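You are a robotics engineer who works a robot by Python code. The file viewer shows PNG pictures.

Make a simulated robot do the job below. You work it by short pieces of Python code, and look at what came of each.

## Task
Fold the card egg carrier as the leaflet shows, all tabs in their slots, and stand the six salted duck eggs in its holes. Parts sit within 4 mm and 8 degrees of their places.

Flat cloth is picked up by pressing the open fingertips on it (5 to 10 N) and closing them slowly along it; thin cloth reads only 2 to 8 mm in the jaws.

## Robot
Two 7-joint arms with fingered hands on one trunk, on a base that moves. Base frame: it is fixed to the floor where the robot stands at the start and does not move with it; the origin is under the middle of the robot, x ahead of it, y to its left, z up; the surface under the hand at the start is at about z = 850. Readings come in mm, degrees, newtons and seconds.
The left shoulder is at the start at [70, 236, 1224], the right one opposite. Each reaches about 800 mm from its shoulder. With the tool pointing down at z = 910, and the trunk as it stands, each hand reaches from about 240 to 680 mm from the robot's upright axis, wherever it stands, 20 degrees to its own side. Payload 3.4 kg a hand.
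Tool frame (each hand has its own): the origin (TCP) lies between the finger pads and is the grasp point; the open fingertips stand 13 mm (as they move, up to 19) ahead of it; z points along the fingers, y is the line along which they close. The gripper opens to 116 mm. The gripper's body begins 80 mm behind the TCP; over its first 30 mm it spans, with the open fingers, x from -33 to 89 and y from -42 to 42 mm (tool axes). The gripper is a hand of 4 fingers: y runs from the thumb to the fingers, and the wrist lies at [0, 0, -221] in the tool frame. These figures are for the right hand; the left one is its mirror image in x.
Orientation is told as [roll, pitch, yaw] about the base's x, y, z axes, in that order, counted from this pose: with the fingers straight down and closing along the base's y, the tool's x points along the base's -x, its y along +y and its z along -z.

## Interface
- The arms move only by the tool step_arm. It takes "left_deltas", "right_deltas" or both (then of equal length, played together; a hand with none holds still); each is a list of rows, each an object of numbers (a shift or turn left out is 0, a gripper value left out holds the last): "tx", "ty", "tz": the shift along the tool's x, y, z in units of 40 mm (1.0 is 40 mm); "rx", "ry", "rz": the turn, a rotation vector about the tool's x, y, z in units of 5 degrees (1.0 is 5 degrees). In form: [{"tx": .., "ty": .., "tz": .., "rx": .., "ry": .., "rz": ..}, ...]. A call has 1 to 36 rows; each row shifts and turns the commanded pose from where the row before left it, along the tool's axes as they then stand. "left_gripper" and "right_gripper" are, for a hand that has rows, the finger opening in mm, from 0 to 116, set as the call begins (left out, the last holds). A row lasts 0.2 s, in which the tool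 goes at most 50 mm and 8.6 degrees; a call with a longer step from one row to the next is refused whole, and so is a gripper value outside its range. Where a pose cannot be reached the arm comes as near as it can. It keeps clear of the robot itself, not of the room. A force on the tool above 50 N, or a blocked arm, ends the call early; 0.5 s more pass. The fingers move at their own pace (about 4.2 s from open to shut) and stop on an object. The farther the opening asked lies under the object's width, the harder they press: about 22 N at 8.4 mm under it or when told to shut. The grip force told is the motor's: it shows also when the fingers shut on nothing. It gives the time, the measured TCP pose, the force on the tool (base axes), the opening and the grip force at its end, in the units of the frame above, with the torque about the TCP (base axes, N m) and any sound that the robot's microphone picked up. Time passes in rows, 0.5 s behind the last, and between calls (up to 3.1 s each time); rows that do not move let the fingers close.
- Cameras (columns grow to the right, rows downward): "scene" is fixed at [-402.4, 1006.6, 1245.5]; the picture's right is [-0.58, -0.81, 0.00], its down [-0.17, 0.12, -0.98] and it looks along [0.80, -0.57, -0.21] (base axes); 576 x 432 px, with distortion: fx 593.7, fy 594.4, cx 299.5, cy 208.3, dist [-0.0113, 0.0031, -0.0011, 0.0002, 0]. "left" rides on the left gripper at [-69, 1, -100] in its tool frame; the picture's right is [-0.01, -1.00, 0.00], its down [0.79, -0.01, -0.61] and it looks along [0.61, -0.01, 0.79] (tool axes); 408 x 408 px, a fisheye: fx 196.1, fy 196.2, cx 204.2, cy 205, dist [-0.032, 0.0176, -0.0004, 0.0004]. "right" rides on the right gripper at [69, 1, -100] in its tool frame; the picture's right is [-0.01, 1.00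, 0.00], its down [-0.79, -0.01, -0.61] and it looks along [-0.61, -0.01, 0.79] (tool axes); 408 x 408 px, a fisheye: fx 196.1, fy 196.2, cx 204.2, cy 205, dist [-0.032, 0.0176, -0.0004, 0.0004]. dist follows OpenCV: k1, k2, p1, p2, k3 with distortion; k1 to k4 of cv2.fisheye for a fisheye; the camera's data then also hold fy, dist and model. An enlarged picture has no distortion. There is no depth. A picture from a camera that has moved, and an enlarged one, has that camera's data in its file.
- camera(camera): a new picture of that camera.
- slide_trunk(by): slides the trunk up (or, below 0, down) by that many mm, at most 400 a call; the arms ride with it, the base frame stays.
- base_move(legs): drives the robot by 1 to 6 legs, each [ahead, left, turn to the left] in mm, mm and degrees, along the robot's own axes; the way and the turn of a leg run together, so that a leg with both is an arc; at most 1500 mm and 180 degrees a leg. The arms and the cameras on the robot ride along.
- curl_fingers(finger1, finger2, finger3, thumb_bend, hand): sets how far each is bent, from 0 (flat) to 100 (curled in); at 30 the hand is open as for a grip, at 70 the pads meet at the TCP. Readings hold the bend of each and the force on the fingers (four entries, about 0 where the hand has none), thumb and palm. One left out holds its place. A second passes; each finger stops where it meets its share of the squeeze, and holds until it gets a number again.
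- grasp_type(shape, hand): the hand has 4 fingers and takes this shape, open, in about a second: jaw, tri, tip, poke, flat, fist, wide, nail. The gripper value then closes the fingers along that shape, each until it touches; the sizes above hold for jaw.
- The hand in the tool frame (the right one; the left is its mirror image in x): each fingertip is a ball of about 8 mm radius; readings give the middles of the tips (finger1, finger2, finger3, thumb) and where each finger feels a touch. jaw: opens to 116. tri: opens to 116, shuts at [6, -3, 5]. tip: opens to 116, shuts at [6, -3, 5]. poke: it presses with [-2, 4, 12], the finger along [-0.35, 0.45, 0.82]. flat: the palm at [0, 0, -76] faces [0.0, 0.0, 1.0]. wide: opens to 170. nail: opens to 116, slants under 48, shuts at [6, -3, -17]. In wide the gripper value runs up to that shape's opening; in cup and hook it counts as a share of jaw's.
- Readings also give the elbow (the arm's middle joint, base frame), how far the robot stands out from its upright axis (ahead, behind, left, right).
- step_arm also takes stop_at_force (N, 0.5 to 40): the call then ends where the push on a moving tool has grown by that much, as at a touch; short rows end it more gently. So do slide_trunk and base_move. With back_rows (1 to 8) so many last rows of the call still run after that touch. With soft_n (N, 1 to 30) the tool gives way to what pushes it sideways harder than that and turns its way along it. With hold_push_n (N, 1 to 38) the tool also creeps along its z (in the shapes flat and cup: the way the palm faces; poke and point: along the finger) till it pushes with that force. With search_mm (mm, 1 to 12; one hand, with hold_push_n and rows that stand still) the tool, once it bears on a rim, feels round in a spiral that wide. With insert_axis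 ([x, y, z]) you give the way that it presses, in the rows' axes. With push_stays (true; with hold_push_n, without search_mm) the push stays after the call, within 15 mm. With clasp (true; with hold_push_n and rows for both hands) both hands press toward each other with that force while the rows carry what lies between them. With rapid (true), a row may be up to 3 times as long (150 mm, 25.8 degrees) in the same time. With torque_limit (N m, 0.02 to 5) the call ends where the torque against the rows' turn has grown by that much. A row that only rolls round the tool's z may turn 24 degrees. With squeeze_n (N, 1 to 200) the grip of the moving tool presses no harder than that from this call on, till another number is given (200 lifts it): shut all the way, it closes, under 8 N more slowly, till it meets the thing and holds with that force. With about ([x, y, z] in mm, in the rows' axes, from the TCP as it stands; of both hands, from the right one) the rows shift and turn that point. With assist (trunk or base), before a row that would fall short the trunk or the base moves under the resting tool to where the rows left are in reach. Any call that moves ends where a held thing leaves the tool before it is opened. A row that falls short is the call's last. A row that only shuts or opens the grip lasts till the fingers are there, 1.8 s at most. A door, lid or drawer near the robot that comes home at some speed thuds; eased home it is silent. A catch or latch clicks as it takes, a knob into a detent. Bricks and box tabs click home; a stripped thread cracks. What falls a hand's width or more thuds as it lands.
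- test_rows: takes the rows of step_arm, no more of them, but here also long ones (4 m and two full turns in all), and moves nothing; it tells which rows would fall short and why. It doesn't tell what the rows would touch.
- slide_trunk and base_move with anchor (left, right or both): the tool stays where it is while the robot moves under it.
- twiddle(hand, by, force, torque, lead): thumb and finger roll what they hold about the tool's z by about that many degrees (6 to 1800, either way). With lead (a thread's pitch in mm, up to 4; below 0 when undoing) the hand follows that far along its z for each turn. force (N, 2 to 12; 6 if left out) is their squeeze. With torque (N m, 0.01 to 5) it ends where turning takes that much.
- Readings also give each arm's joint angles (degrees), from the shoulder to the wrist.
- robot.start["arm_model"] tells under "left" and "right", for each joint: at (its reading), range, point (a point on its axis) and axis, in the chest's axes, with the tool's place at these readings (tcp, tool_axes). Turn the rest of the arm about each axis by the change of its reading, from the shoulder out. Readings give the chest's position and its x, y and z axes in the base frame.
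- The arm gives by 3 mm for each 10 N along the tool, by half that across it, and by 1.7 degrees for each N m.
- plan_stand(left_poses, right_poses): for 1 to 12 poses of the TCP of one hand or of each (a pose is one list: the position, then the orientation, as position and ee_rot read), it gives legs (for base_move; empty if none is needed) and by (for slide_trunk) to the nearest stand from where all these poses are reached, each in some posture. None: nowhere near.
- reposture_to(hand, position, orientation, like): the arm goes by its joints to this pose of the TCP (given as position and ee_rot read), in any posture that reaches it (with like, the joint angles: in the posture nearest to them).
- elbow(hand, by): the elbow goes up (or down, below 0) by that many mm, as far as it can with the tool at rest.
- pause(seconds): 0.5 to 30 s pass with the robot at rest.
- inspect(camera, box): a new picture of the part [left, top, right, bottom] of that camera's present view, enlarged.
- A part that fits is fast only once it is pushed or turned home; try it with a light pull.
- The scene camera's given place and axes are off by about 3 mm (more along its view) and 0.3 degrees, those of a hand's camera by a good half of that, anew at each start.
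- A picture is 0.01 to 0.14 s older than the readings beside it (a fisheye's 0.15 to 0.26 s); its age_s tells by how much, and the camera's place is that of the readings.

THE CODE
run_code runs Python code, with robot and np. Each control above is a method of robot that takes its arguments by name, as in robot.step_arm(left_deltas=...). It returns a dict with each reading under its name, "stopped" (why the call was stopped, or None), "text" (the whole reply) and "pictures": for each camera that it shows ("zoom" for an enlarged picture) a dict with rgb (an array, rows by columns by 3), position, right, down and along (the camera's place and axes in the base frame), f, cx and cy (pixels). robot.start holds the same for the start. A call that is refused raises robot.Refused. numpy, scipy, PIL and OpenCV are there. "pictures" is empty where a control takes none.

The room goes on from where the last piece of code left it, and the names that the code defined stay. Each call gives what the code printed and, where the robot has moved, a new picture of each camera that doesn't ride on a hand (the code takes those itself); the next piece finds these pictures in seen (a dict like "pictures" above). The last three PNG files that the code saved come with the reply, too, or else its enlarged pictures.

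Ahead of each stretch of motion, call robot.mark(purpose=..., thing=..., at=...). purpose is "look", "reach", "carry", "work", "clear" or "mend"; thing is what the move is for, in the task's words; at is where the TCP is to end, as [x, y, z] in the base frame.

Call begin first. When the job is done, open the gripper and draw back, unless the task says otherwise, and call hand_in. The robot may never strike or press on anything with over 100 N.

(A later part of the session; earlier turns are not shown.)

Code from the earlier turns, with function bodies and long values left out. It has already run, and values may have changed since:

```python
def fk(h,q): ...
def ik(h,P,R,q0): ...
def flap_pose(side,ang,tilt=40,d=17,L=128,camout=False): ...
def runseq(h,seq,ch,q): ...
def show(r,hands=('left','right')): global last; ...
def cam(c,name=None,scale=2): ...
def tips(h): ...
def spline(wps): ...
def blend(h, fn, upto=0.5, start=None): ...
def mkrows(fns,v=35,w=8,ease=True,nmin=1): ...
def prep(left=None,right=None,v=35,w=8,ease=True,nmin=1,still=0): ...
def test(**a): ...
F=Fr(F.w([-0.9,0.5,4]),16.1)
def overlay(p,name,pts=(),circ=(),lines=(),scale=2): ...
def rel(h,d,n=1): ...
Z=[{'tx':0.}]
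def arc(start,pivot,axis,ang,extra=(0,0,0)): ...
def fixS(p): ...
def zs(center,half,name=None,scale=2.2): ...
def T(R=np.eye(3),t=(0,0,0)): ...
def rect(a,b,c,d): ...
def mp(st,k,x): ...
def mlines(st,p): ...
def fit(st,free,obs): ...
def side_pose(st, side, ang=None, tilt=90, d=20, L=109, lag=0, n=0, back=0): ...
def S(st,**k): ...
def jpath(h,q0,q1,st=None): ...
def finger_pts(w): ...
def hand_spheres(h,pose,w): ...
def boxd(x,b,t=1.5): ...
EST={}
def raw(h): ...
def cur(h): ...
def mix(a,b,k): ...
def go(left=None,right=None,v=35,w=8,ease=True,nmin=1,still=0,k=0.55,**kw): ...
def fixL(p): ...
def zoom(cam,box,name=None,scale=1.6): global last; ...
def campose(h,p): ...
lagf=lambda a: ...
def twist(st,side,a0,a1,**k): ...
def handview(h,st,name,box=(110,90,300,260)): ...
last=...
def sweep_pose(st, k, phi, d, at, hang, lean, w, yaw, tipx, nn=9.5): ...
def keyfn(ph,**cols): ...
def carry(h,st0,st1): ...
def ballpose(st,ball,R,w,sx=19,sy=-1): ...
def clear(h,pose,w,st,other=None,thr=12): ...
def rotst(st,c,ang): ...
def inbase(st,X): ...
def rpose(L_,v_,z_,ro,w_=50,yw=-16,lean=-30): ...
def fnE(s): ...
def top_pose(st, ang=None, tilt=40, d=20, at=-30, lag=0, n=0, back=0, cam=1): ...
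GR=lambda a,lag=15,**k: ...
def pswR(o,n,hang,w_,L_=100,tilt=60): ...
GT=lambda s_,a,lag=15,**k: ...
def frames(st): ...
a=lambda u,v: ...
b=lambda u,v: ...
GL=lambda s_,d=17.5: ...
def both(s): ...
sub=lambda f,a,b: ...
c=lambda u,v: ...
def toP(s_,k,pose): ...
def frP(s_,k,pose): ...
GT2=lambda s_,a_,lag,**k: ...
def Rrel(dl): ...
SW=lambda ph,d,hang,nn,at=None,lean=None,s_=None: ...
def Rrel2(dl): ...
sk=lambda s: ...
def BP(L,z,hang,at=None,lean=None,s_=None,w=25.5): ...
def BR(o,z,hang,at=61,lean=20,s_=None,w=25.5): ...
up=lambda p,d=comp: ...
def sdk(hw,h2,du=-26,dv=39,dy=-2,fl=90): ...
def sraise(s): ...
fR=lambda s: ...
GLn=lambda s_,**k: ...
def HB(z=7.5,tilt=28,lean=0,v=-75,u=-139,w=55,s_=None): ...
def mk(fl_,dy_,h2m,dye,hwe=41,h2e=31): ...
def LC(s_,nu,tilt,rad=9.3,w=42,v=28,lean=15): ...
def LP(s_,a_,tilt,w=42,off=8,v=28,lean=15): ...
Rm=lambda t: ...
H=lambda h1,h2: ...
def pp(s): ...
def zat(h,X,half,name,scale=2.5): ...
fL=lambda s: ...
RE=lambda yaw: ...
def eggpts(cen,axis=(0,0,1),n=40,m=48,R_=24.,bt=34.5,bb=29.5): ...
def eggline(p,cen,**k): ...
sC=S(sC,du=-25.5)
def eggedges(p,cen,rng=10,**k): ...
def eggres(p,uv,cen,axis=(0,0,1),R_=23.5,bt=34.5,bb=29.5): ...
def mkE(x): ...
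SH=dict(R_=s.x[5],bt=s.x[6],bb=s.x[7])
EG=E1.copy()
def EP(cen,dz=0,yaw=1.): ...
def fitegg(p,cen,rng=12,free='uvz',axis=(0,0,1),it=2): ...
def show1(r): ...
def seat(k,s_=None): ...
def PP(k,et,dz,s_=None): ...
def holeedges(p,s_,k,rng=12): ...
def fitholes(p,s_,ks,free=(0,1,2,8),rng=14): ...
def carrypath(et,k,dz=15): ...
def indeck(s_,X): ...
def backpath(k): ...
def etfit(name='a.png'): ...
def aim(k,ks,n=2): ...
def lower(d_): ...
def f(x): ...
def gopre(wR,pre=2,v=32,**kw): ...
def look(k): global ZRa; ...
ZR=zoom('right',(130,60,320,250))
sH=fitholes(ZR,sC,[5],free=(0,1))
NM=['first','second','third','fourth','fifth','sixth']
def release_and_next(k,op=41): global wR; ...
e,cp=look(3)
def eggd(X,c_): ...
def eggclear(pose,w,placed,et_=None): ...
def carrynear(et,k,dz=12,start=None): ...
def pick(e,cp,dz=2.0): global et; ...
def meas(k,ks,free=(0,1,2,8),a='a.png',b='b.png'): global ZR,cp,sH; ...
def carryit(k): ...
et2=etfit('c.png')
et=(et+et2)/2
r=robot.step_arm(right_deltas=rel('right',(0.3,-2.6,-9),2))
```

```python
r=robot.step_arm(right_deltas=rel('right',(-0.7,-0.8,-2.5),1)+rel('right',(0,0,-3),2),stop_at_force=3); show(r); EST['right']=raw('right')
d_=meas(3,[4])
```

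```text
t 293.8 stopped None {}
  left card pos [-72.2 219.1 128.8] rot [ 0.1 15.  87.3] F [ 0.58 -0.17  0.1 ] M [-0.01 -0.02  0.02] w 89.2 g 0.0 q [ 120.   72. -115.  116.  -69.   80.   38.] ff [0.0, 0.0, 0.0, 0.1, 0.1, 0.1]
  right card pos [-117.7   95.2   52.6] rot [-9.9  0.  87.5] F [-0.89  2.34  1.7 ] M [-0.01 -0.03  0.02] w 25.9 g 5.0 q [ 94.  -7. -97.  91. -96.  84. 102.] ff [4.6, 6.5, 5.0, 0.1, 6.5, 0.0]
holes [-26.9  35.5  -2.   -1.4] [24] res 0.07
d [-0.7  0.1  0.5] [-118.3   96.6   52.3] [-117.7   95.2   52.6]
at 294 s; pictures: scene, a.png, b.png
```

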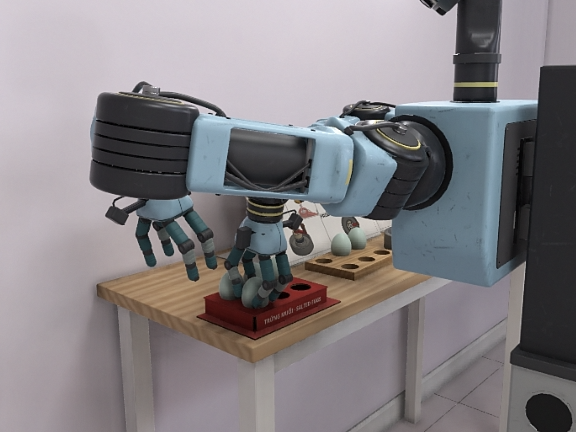

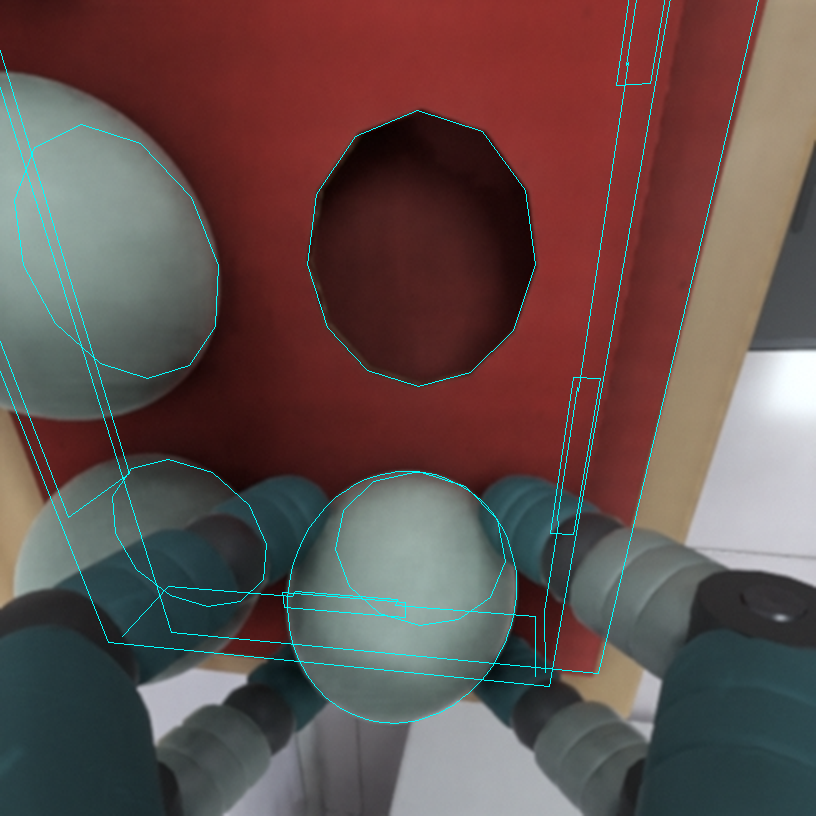

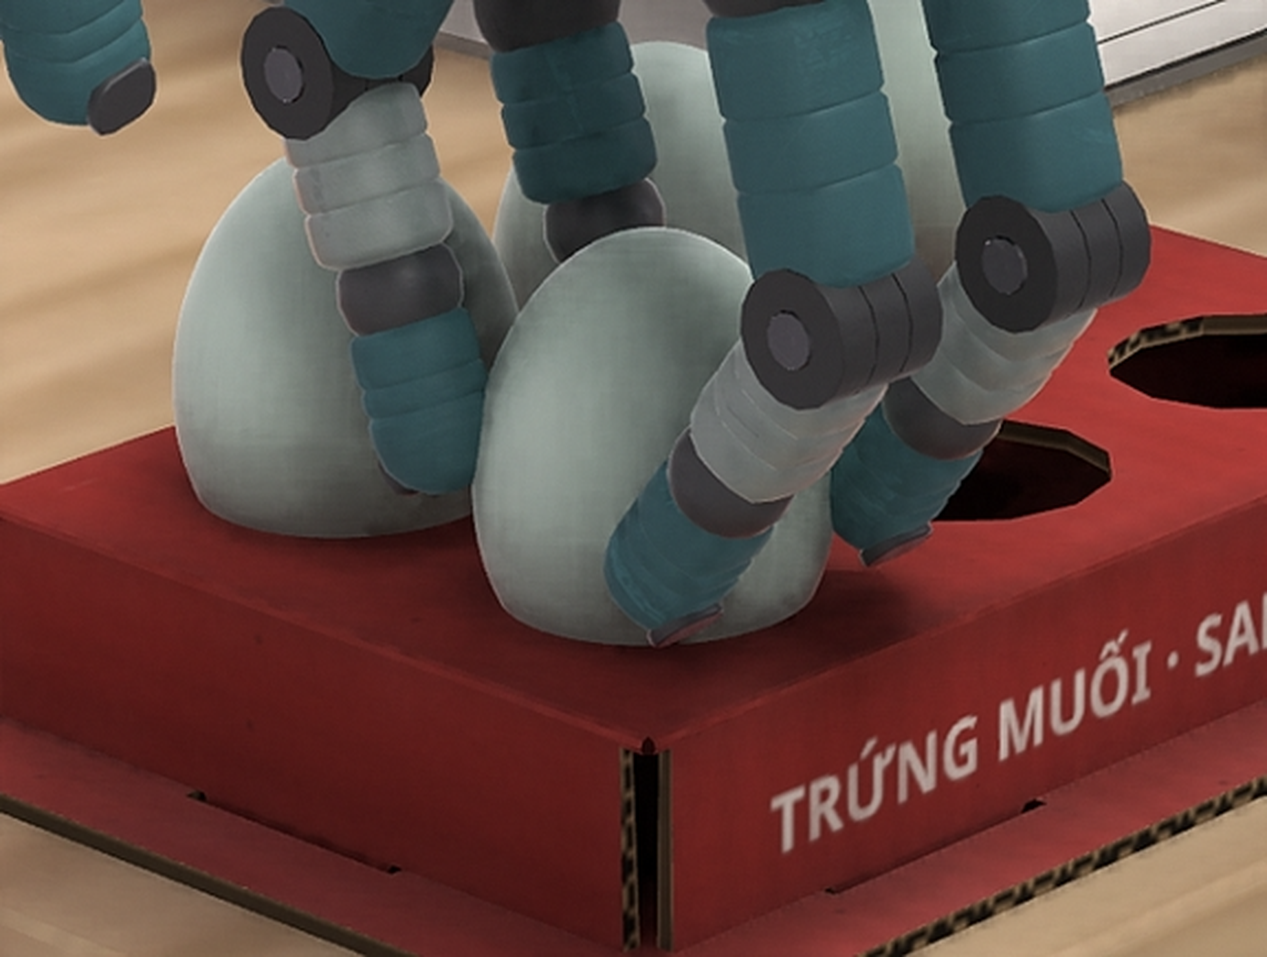

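```python
def backpath(k):
    P,R=cur('right'); e=EG[k]
    Pm=EP(e+[-4,16,0],60)[0]
    return [(P+[-1,0,22],R),(P+[-3,-18,48],R),(np.array([(P[0]+Pm[0])/2-12,(P[1]+Pm[1])/2,110.]),RE(-.7)),EP(e+[-6,18,0],62),EP(e,46)]
sC[0],sC[1],sC[2]=-26.3,35.5,-2.3
EST['right']=mix(cp,raw('right'),.5)
fn=spline([cur('right')]+backpath(4))
cl=[eggclear(fn(t),38,range(4)) for t in np.linspace(0,.5,26)]; print(cl)
if min(c_[0] for c_ in cl)>-0.5:
    r=release_and_next(3,38)
    e,cp=look(4)
    p=zs(seat(1)+[-20,10,0],56,'b.png')
```

```text
[(0.4, 'f20', 3), (0.6, 'f20', 3), (1.6, 'f20', 3), (3.1, 'f20', 3), (5.2, 'f20', 3), (7.4, 'f20', 3), (10.0, 'f20', 3), (12.7, 'f20', 3), (15.2, 'f20', 3), (16.6, 'f20', 3), (17.6, 'f20', 3), (19.2, 'f20', 3), (21.7, 'f20', 3), (25.4, 'f20', 3), (29.7, 'th0', 1), (28.4, 'f30', 1), (26.3, 'f30', 1), (26.0, 'f30', 1), (24.9, 'th0', 2), (24.8, 'th0', 2), (27.2, 'th0', 2), (24.3, 'f30', 2), (23.1, 'f30', 2), (24.6, 'f30', 2), (28.3, 'f30', 2), (33.6, 'f30', 2)]
[17] every row is in reach
right fingertips at the last pose, as now bent (base frame): [[598.0, 141.0, 924.0], [588.0, 178.0, 924.0], [627.0, 190.0, 932.0], [640.0, 154.0, 931.0]]
t 295.0 stopped None {}
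  left card pos [-72.2 218.7 128.9] rot [ 0.1 15.  87.3] F [ 0.4   1.03 -1.1 ] M [-0.03  0.01  0.01] w 89.2 g 0.1 q [ 120.   72. -115.  116.  -69.   80.   38.] ff [0.0, 0.0, 0.1, 0.0, 0.0, 0.1]
  right card pos [-118.    95.3   53.5] rot [-9.9  0.  87.5] F [ 0.37 -0.52 -0.3 ] M [-0.01  0.   -0.01] w 38.4 g 0.0 q [ 94.  -7. -98.  91. -96.  84. 102.] ff [0.1, 0.0, 0.0, 0.0, 0.0, 0.0]
t 299.6 stopped None {}
  left card pos [-73.3 217.7 129.6] rot [ 0.1 14.9 87.3] F [-0.54 -0.05 -0.7 ] M [-0.03 -0.   -0.01] w 89.2 g 0.0 q [ 120.   72. -115.  116.  -69.   80.   38.] ff [0.0, 0.1, 0.0, 0.0, 0.0, 0.0]
  right card pos [ -31.9 -285.6   79.5] rot [-10.1  -0.5  90.6] F [ 0.31 -0.72  0.4 ] M [-0.03 -0.02 -0.04] w 38.0 g 0.1 q [ 95.  68. -95. 120. -97.  82.  53.] ff [0.0, 0.2, 0.0, 0.0, 0.1, 0.0]
    right aim [ -30.  -286.8   83.2] off [-1.9  1.3 -3.7]
egg [ -29.8 -285.9   30.8] n 64 res 0.09
[ -32.5 -286.6   80. ] [ -31.9 -285.6   79.5]
at 300 s; pictures: scene, a.png, b.png
```

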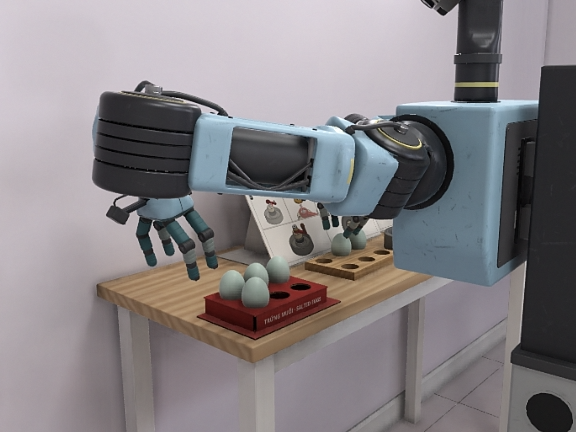

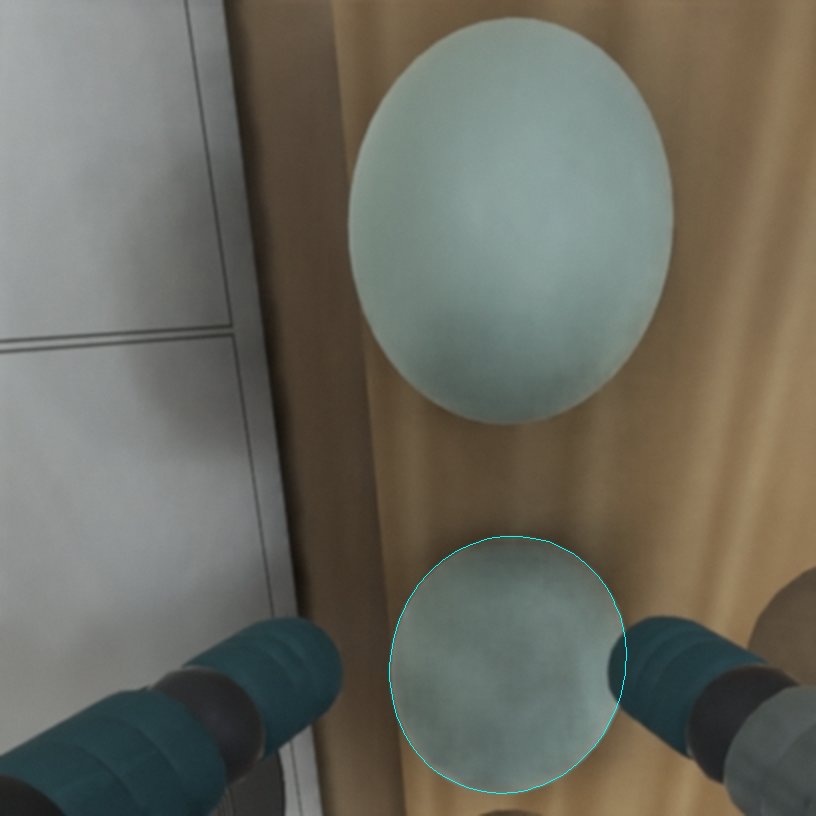

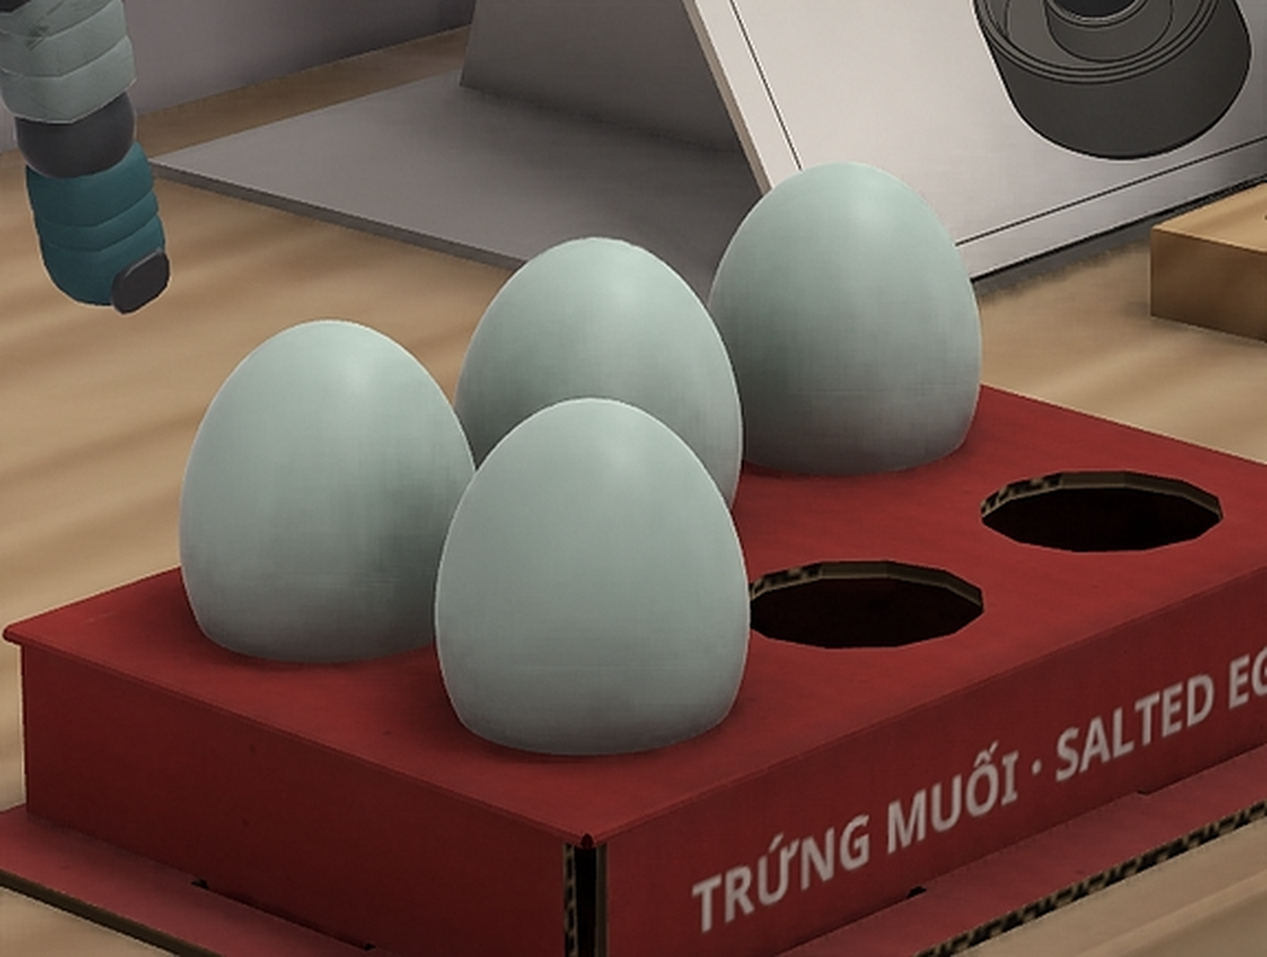

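```python
def pick(e,cp,dz=1.5):
    global et
    EST['right']=cp
    e1=e+[-1,0.2,dz]
    r=go(right=[EP(e1,22),EP(e1)],v=14,right_gripper=46)
    ZRb=zoom('right',(140,130,268,258)); cpb=campose('right',ZRb); eb=fitegg(ZRb,cpb[0]+cpb[1]@np.array([0,0,9]),rng=20,free='uvz'); x=cpb[1].T@(eb-cpb[0]); print('egg in tool',x.round(1))
    overlay(ZRb,'a.png',lines=[eggline(ZRb,eb,**SH)])
    assert r['stopped'] is None and abs(x[0])<4 and abs(x[1])<4 and 5<x[2]<14
    c_=np.array([x[0]-.2,x[1]-.4,x[2]-9.8]); c_=np.where(np.abs(c_)>1.3,c_*.85,0); print('corr',c_.round(1))
    r=robot.step_arm(right_deltas=[dict(zip(('tx','ty','tz'),(c_/40).tolist()))]+Z*3,right_gripper=0,squeeze_n=5); show(r); EST['right']=raw('right')
    et=etfit('c.png')
k=4
pick(e,cp)
```

```text
t 301.1 stopped None {}
  left card pos [-73.3 217.7 129.7] rot [ 0.1 14.9 87.3] F [ 0.12  0.07 -0.7 ] M [0.01 0.01 0.01] w 89.2 g 0.0 q [ 120.   72. -115.  116.  -69.   80.   38.] ff [0.1, 0.1, 0.0, 0.1, 0.1, 0.1]
  right card pos [ -30.6 -285.5   40.7] rot [-10.1  -0.5  91.2] F [ 0.4  -0.43  0.4 ] M [-0.03 -0.   -0.01] w 45.8 g 0.1 q [  90.   67.  -97.  119. -101.   77.   53.] ff [0.1, 0.1, 0.0, 0.0, 0.0, 0.1]
    right aim [ -31.5 -285.7   38.7] off [1.  0.3 2. ]
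egg [ -29.8 -285.7   27.6] n 60 res 0.12
egg in tool [ 1.2  1.5 11.6]
corr [0.  0.  1.5]
t 302.4 stopped None {}
  left card pos [-73.2 217.5 129.7] rot [ 0.1 14.9 87.3] F [-0.44 -0.08  0.2 ] M [0.   0.   0.02] w 89.2 g 0.0 q [ 120.   72. -115.  116.  -69.   80.   38.] ff [0.1, 0.0, 0.0, 0.0, 0.0, 0.1]
  right card pos [ -29.4 -285.8   39.8] rot [-10.1  -0.5  91.2] F [ 0.26 -0.18  0.4 ] M [-0.01  0.01 -0.01] w 30.3 g 3.6 q [  90.   67.  -98.  119. -102.   77.   53.] ff [1.4, 0.6, 1.1, 0.0, 0.7, 0.0]
[[ 19.2  28.1   4.4]
 [-19.1  24.5   3.9]
 [-18.9 -17.8   4.3]
 [ 17.2 -22.8   3.7]]
egg [ -29.7 -285.4   30.7] n 34 res 0.12
egg in tool [1.5 1.9 7.3]
at 302 s; pictures: scene, a.png, c.png
```

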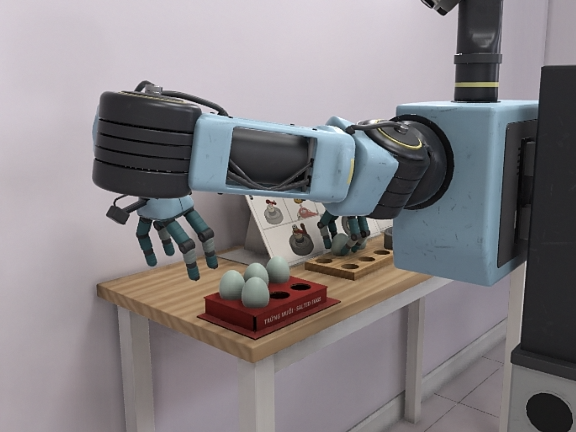

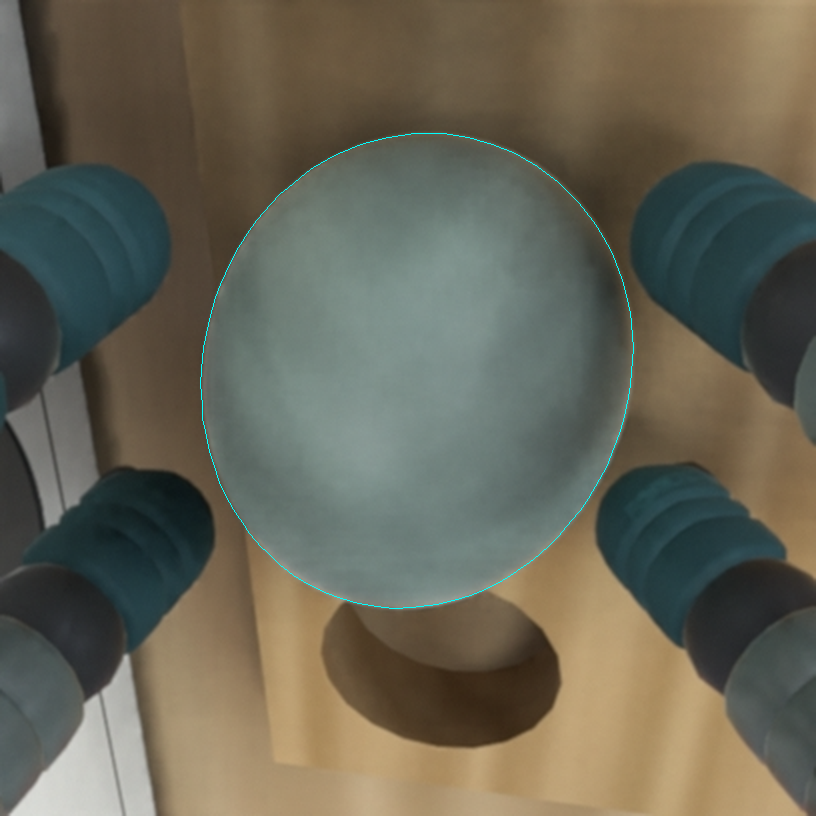

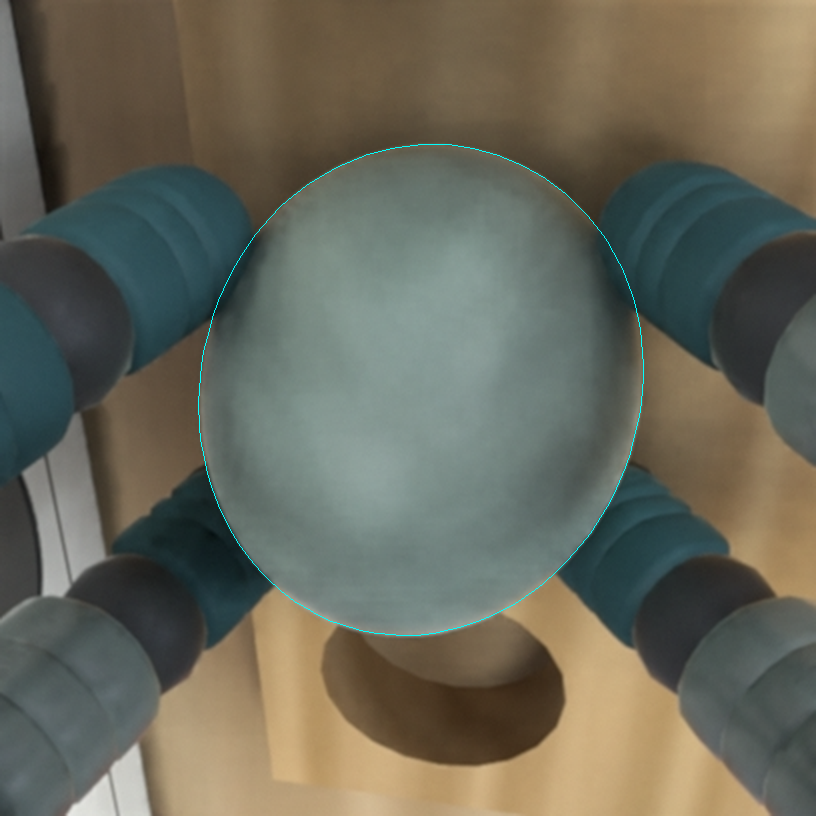

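```python
r=robot.pause(seconds=0.5); show(r)
et=etfit('c.png')
ff=last['right_finger forces']
if min(ff[0],ff[1],ff[2],ff[4])>2:
    r=carryit(4)
    et2=etfit('c.png')
    if np.linalg.norm(et2-et)<3: et=(et+2*et2)/3
    d_=meas(4,[5])
```

```text
t 302.9 stopped None {}
  left card pos [-73.3 217.5 129.7] rot [ 0.1 14.9 87.3] F [0.65 0.44 0.5 ] M [-0.02  0.01  0.03] w 89.2 g 0.0 q [ 120.   72. -115.  116.  -69.   80.   38.] ff [0.1, 0.0, 0.0, 0.0, 0.1, 0.1]
  right card pos [ -29.5 -285.9   39.6] rot [-10.1  -0.5  91.2] F [-0.68 -1.26  0.6 ] M [-0.   -0.01 -0.01] w 27.7 g 5.0 q [  90.   67.  -98.  119. -102.   77.   53.] ff [4.2, 3.6, 3.5, 0.0, 4.0, 0.1]
[[ 18.9  26.1   5.4]
 [-18.9  22.9   5.1]
 [-18.4 -18.1   4.6]
 [ 18.  -21.2   4. ]]
egg [ -30.1 -285.5   30.7] n 33 res 0.13
egg in tool [1.6 2.1 7.1]
[array([ -29.4, -285.8,   59.8]), array([ -49.4, -263.8,   82.7]), array([-131.3, -100. ,   90.7]), array([-124.3,   16.8,   85.7]), array([-119.3,   40.8,   64.7])]
[15] every row is in reach
right fingertips at the last pose, as now bent (base frame): [[419.0, 432.0, 904.0], [413.0, 470.0, 905.0], [452.0, 479.0, 913.0], [463.0, 444.0, 913.0]]
t 306.9 stopped None {}
  left card pos [-71.9 219.  128.6] rot [ 0.1 15.  87.3] F [ 0.11 -1.07  0.1 ] M [ 0.02 -0.01  0.  ] w 89.2 g 0.0 q [ 120.   72. -114.  116.  -69.   81.   38.] ff [0.1, 0.1, 0.0, 0.1, 0.1, 0.1]
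  right card pos [-118.2   42.8   59.6] rot [-9.8  0.1 87.4] F [-0.76 -0.09 -0.4 ] M [0.02 0.   0.01] w 27.6 g 5.1 q [ 93.   4. -95. 103. -98.  87. 103.] ff [4.0, 3.6, 3.6, 0.0, 3.8, 0.0]
    right aim [-119.3   40.8   64.7] off [ 1.1  2.1 -5.1]
    right_touch [[13.8, 21.7, 5.3], [-14.9, 17.8, 4.4], [-14.1, -12.7, 5.1], [14.0, -17.0, 5.6]]
[[ 18.9  26.1   5.4]
 [-19.4  21.8   3.8]
 [-18.4 -18.1   4.6]
 [ 17.9 -21.7   4.9]]
egg [-118.9   41.8   53. ] n 27 res 0.16
egg in tool [0.9 1.9 6.7]
holes [-27.1  34.7  -1.8  -1.2] [24] res 0.08
d [-1.1 -3.9 -8.7] [-118.2   42.7   60. ] [-118.2   42.8   59.6]
at 307 s; pictures: scene, c.png, a.png, b.png
```

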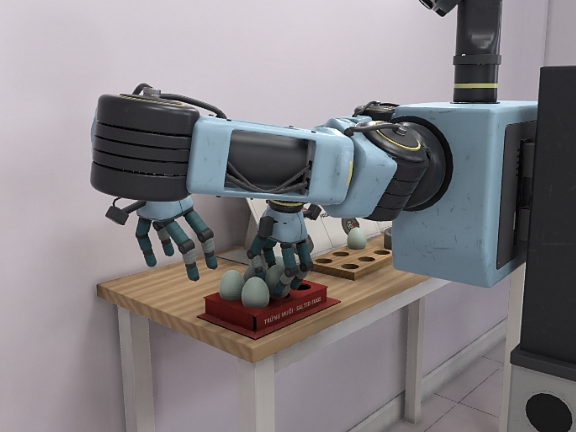

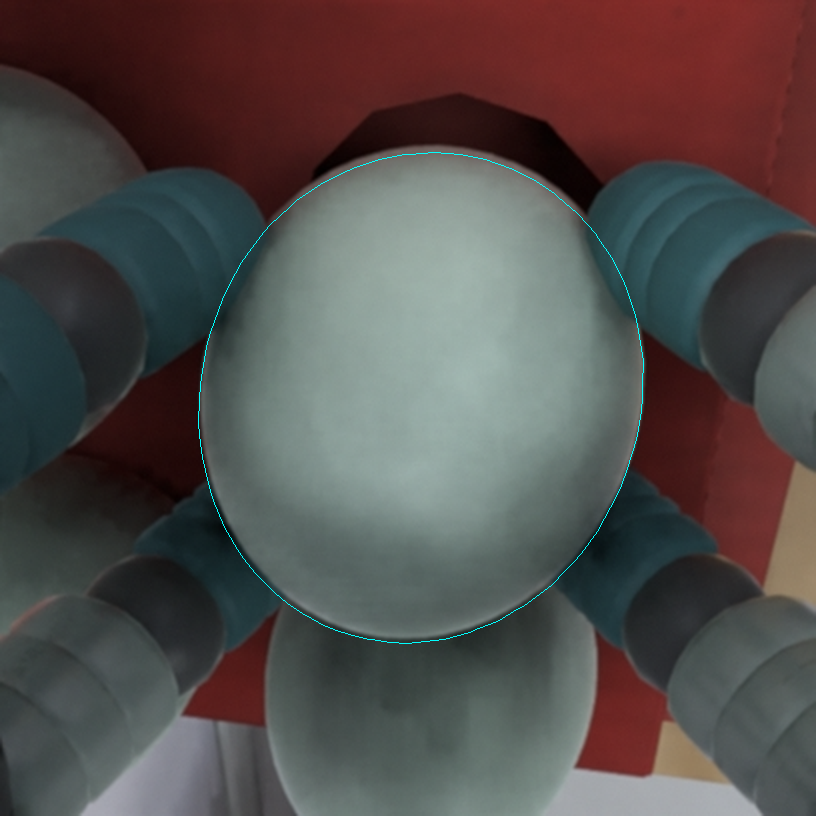

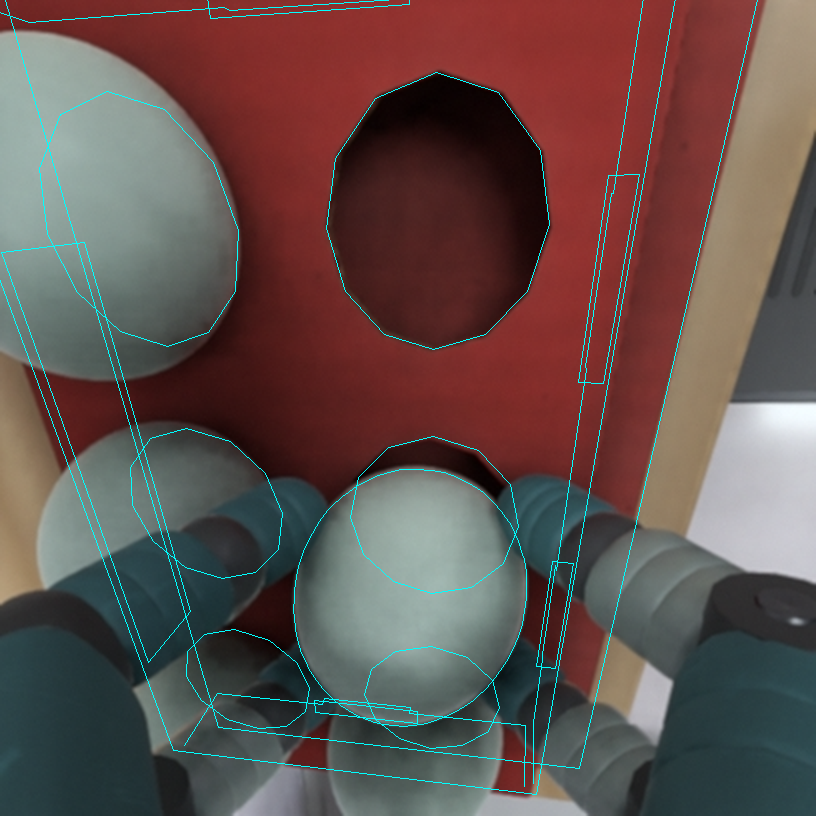

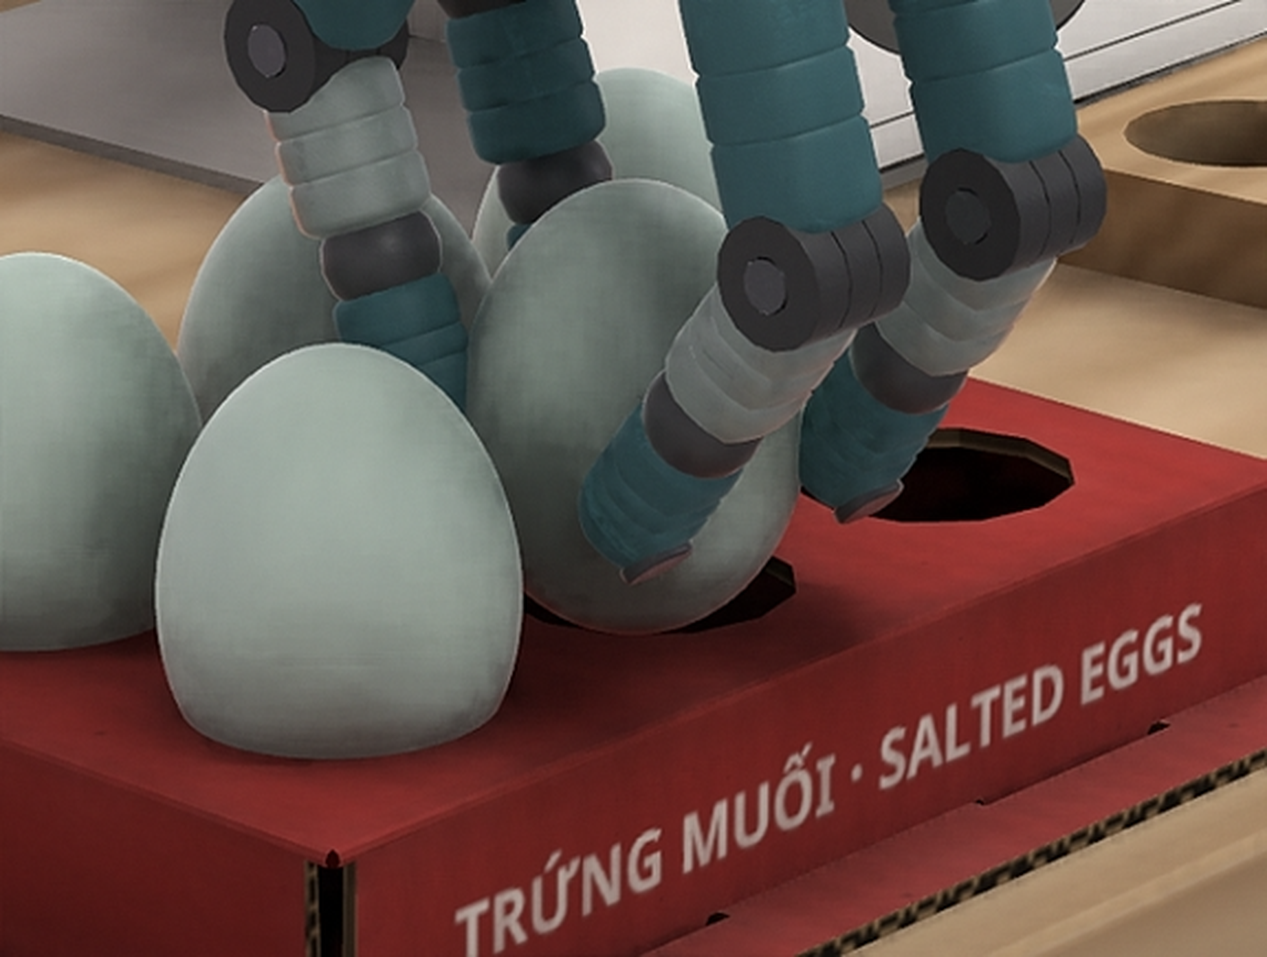

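```python
et=np.array([1.6,2.0,7.0])
r=robot.step_arm(right_deltas=rel('right',(-0.3,-2.9,-2.2),1)+rel('right',(0,0,-5.4),3),stop_at_force=3); show(r); EST['right']=raw('right')
d_=meas(4,[5])
```

```text
t 308.2 stopped None {}
  left card pos [-71.8 219.  128.6] rot [ 0.1 15.  87.3] F [-0.19  0.06  1.  ] M [ 0.    0.   -0.02] w 89.2 g 0.0 q [ 120.   72. -114.  116.  -69.   81.   38.] ff [0.0, 0.0, 0.0, 0.0, 0.1, 0.0]
  right card pos [-118.7   37.6   55. ] rot [-9.8  0.1 87.4] F [ 0.53 -0.67 -0.8 ] M [ 0.01  0.01 -0.02] w 28.3 g 5.0 q [ 93.   5. -96. 104. -99.  86. 103.] ff [4.2, 3.6, 3.7, 0.0, 3.5, 0.0]
holes [-26.7  35.1  -1.9  -1. ] [24] res 0.06
d [-0.5  1.9 -3.2] [-118.2   38.    54.8] [-118.7   37.6   55. ]
at 308 s; pictures: scene, a.png, b.png
```

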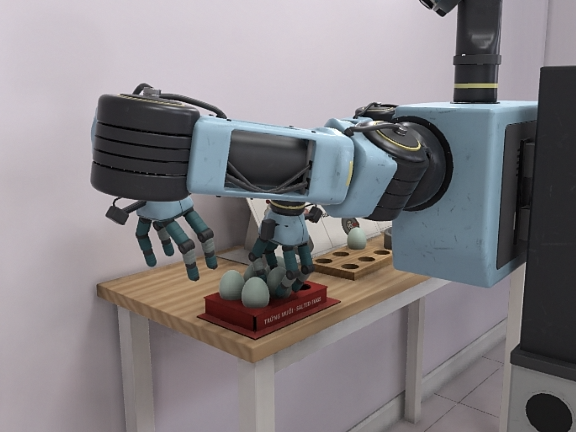

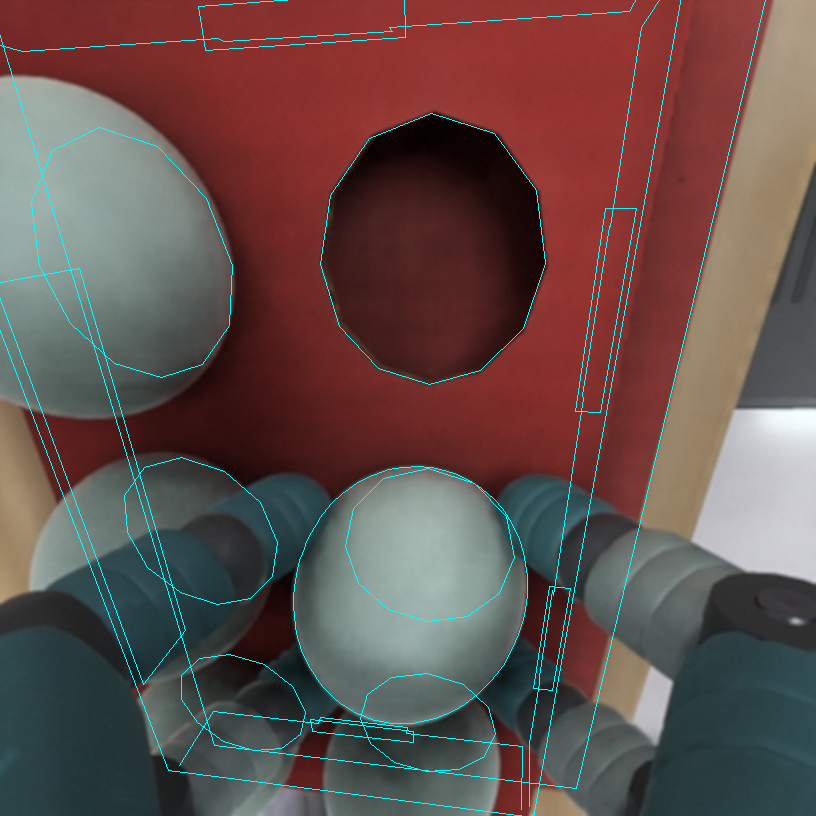

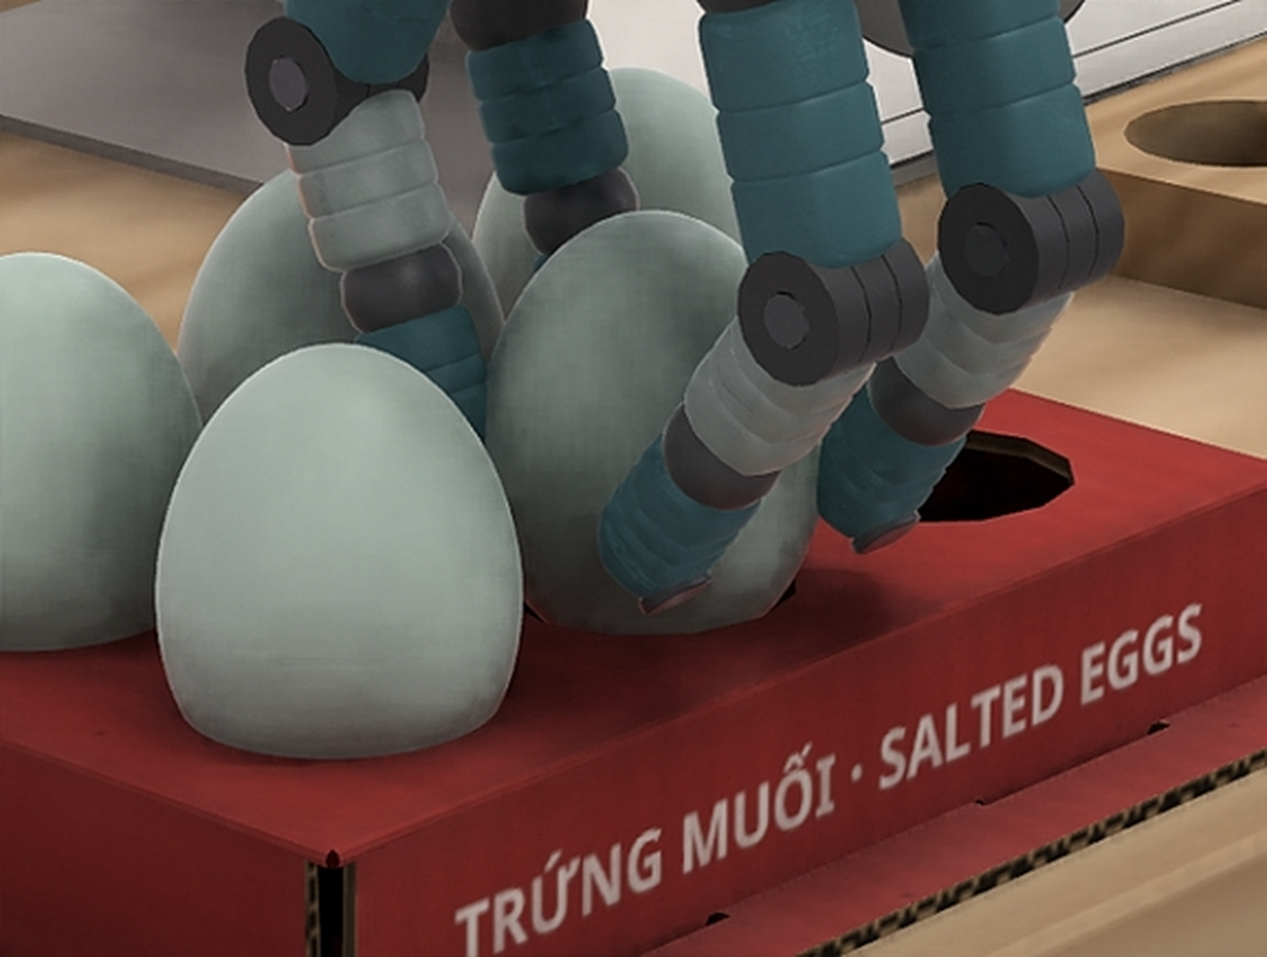

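```python
r=robot.step_arm(right_deltas=rel('right',(-0.3,1.3,-3.3),2),stop_at_force=3); show(r); EST['right']=raw('right')
d_=meas(4,[5])
```

```text
t 309.4 stopped stopped in row 2 (right hand): the force on the tool changed by as much as was asked; the commanded pose now lies on the row's line, as far along as the tool got {}
  left card pos [-71.9 219.  128.5] rot [ 0.1 15.  87.3] F [-0.7  0.1 -0.3] M [-0.01  0.05 -0.02] w 89.2 g 0.1 q [ 120.   72. -114.  116.  -69.   81.   38.] ff [0.1, 0.0, 0.0, 0.0, 0.1, 0.0]
  right card pos [-118.7   38.4   52.5] rot [-9.8  0.1 87.4] F [ 0.28  1.69 -0.2 ] M [ 0.02  0.   -0.04] w 28.3 g 4.9 q [ 92.   5. -96. 104. -99.  86. 103.] ff [4.3, 4.1, 4.8, 0.0, 3.5, 0.0]
holes [-27.5  34.6  -2.   -1. ] [24] res 0.07
d [-0.   1.1 -1.3] [-119.6   38.4   52.9] [-118.7   38.4   52.5]
at 309 s; pictures: scene, a.png, b.png
```

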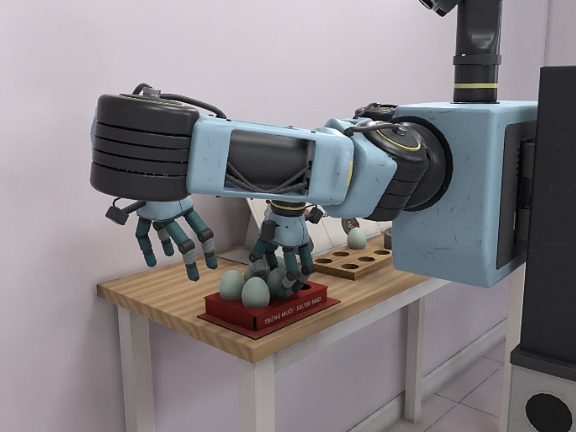

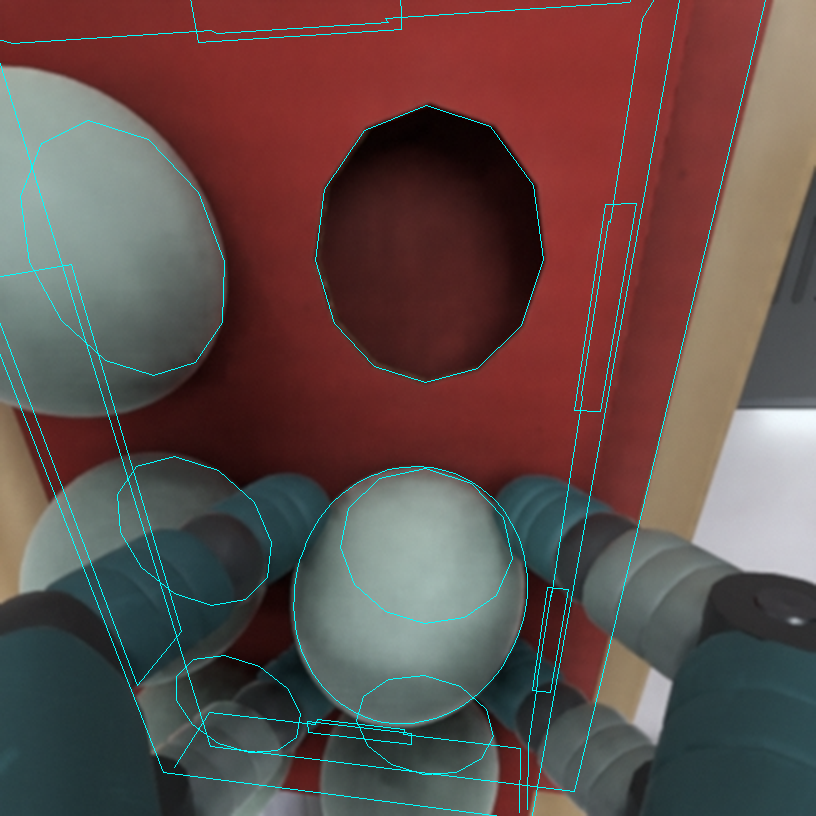

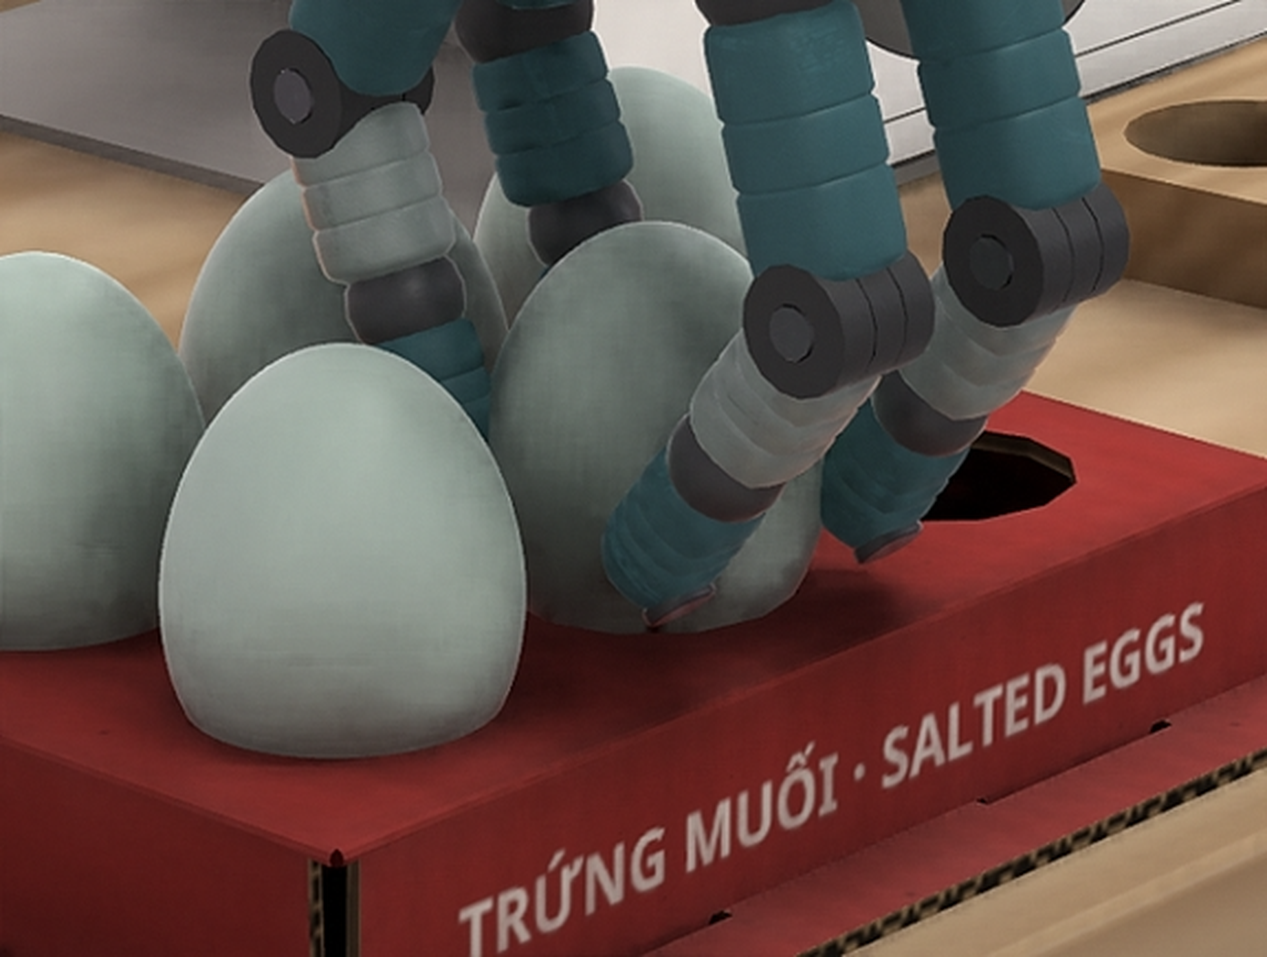

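```python
sC[0],sC[1],sC[2]=-27.0,34.8,-2.0
EST['right']=mix(cp,raw('right'),.5)
P,R=cur('right'); sh=np.array([1.0,2.0,0])
print(eggclear((P+R@sh,R),39,range(4)))
robot.mark(purpose='clear',thing='fifth salted duck egg in its hole',at=F.w(P+R@sh).tolist())
r=robot.step_arm(right_deltas=Z+[dict(zip(('tx','ty','tz'),(sh/40).tolist()))],right_gripper=39); show(r)
EST['right']=mix((P+R@sh,R),raw('right'),.5)
ZRc=zoom('right',(120,110,290,280),'c.png'); p=zs(seat(4),48,'b.png')
print(np.array(last['right_fingertips']))
fn=spline([cur('right')]+backpath(5))
cl=[eggclear(fn(t),39,range(5)) for t in np.linspace(0,.5,26)]; print(cl)
```

```text
(3.6, 'f31', 1)
t 310.9 stopped None {}
  left card pos [-71.9 218.9 128.6] rot [ 0.1 15.  87.3] F [-0.11  0.34  0.6 ] M [-0.01 -0.01 -0.02] w 89.2 g 0.1 q [ 120.   72. -114.  116.  -69.   81.   38.] ff [0.0, 0.0, 0.0, 0.0, 0.0, 0.0]
  right card pos [-121.1   37.4   52.4] rot [-9.8  0.1 87.4] F [-0.63 -0.03  0.  ] M [-0.01 -0.02 -0.01] w 39.2 g 0.0 q [ 92.   5. -96. 104. -99.  86. 103.] ff [0.0, 0.0, 0.0, 0.0, 0.0, 0.1]
[[ 19.4  27.4   5.4]
 [-19.   27.6   3.6]
 [-18.5 -27.2   5. ]
 [ 20.  -26.7   3.9]]
[(1.2, 'f30', 4), (1.5, 'f20', 4), (2.4, 'f20', 4), (4.0, 'f20', 4), (6.1, 'f20', 4), (8.3, 'f20', 4), (10.8, 'f20', 4), (13.5, 'f20', 4), (15.8, 'f20', 4), (16.9, 'f20', 4), (17.9, 'f20', 4), (19.5, 'f20', 4), (22.2, 'f20', 4), (26.0, 'f20', 4), (30.0, 'th0', 2), (27.6, 'f30', 2), (25.8, 'f30', 2), (26.0, 'f30', 2), (28.5, 'f30', 2), (33.1, 'f30', 2), (39.2, 'f30', 2), (46.6, 'f30', 2), (54.6, 'f30', 2), (63.2, 'f30', 2), (72.0, 'f30', 2), (80.9, 'f30', 2)]
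at 311 s; pictures: scene, c.png, b.png
```

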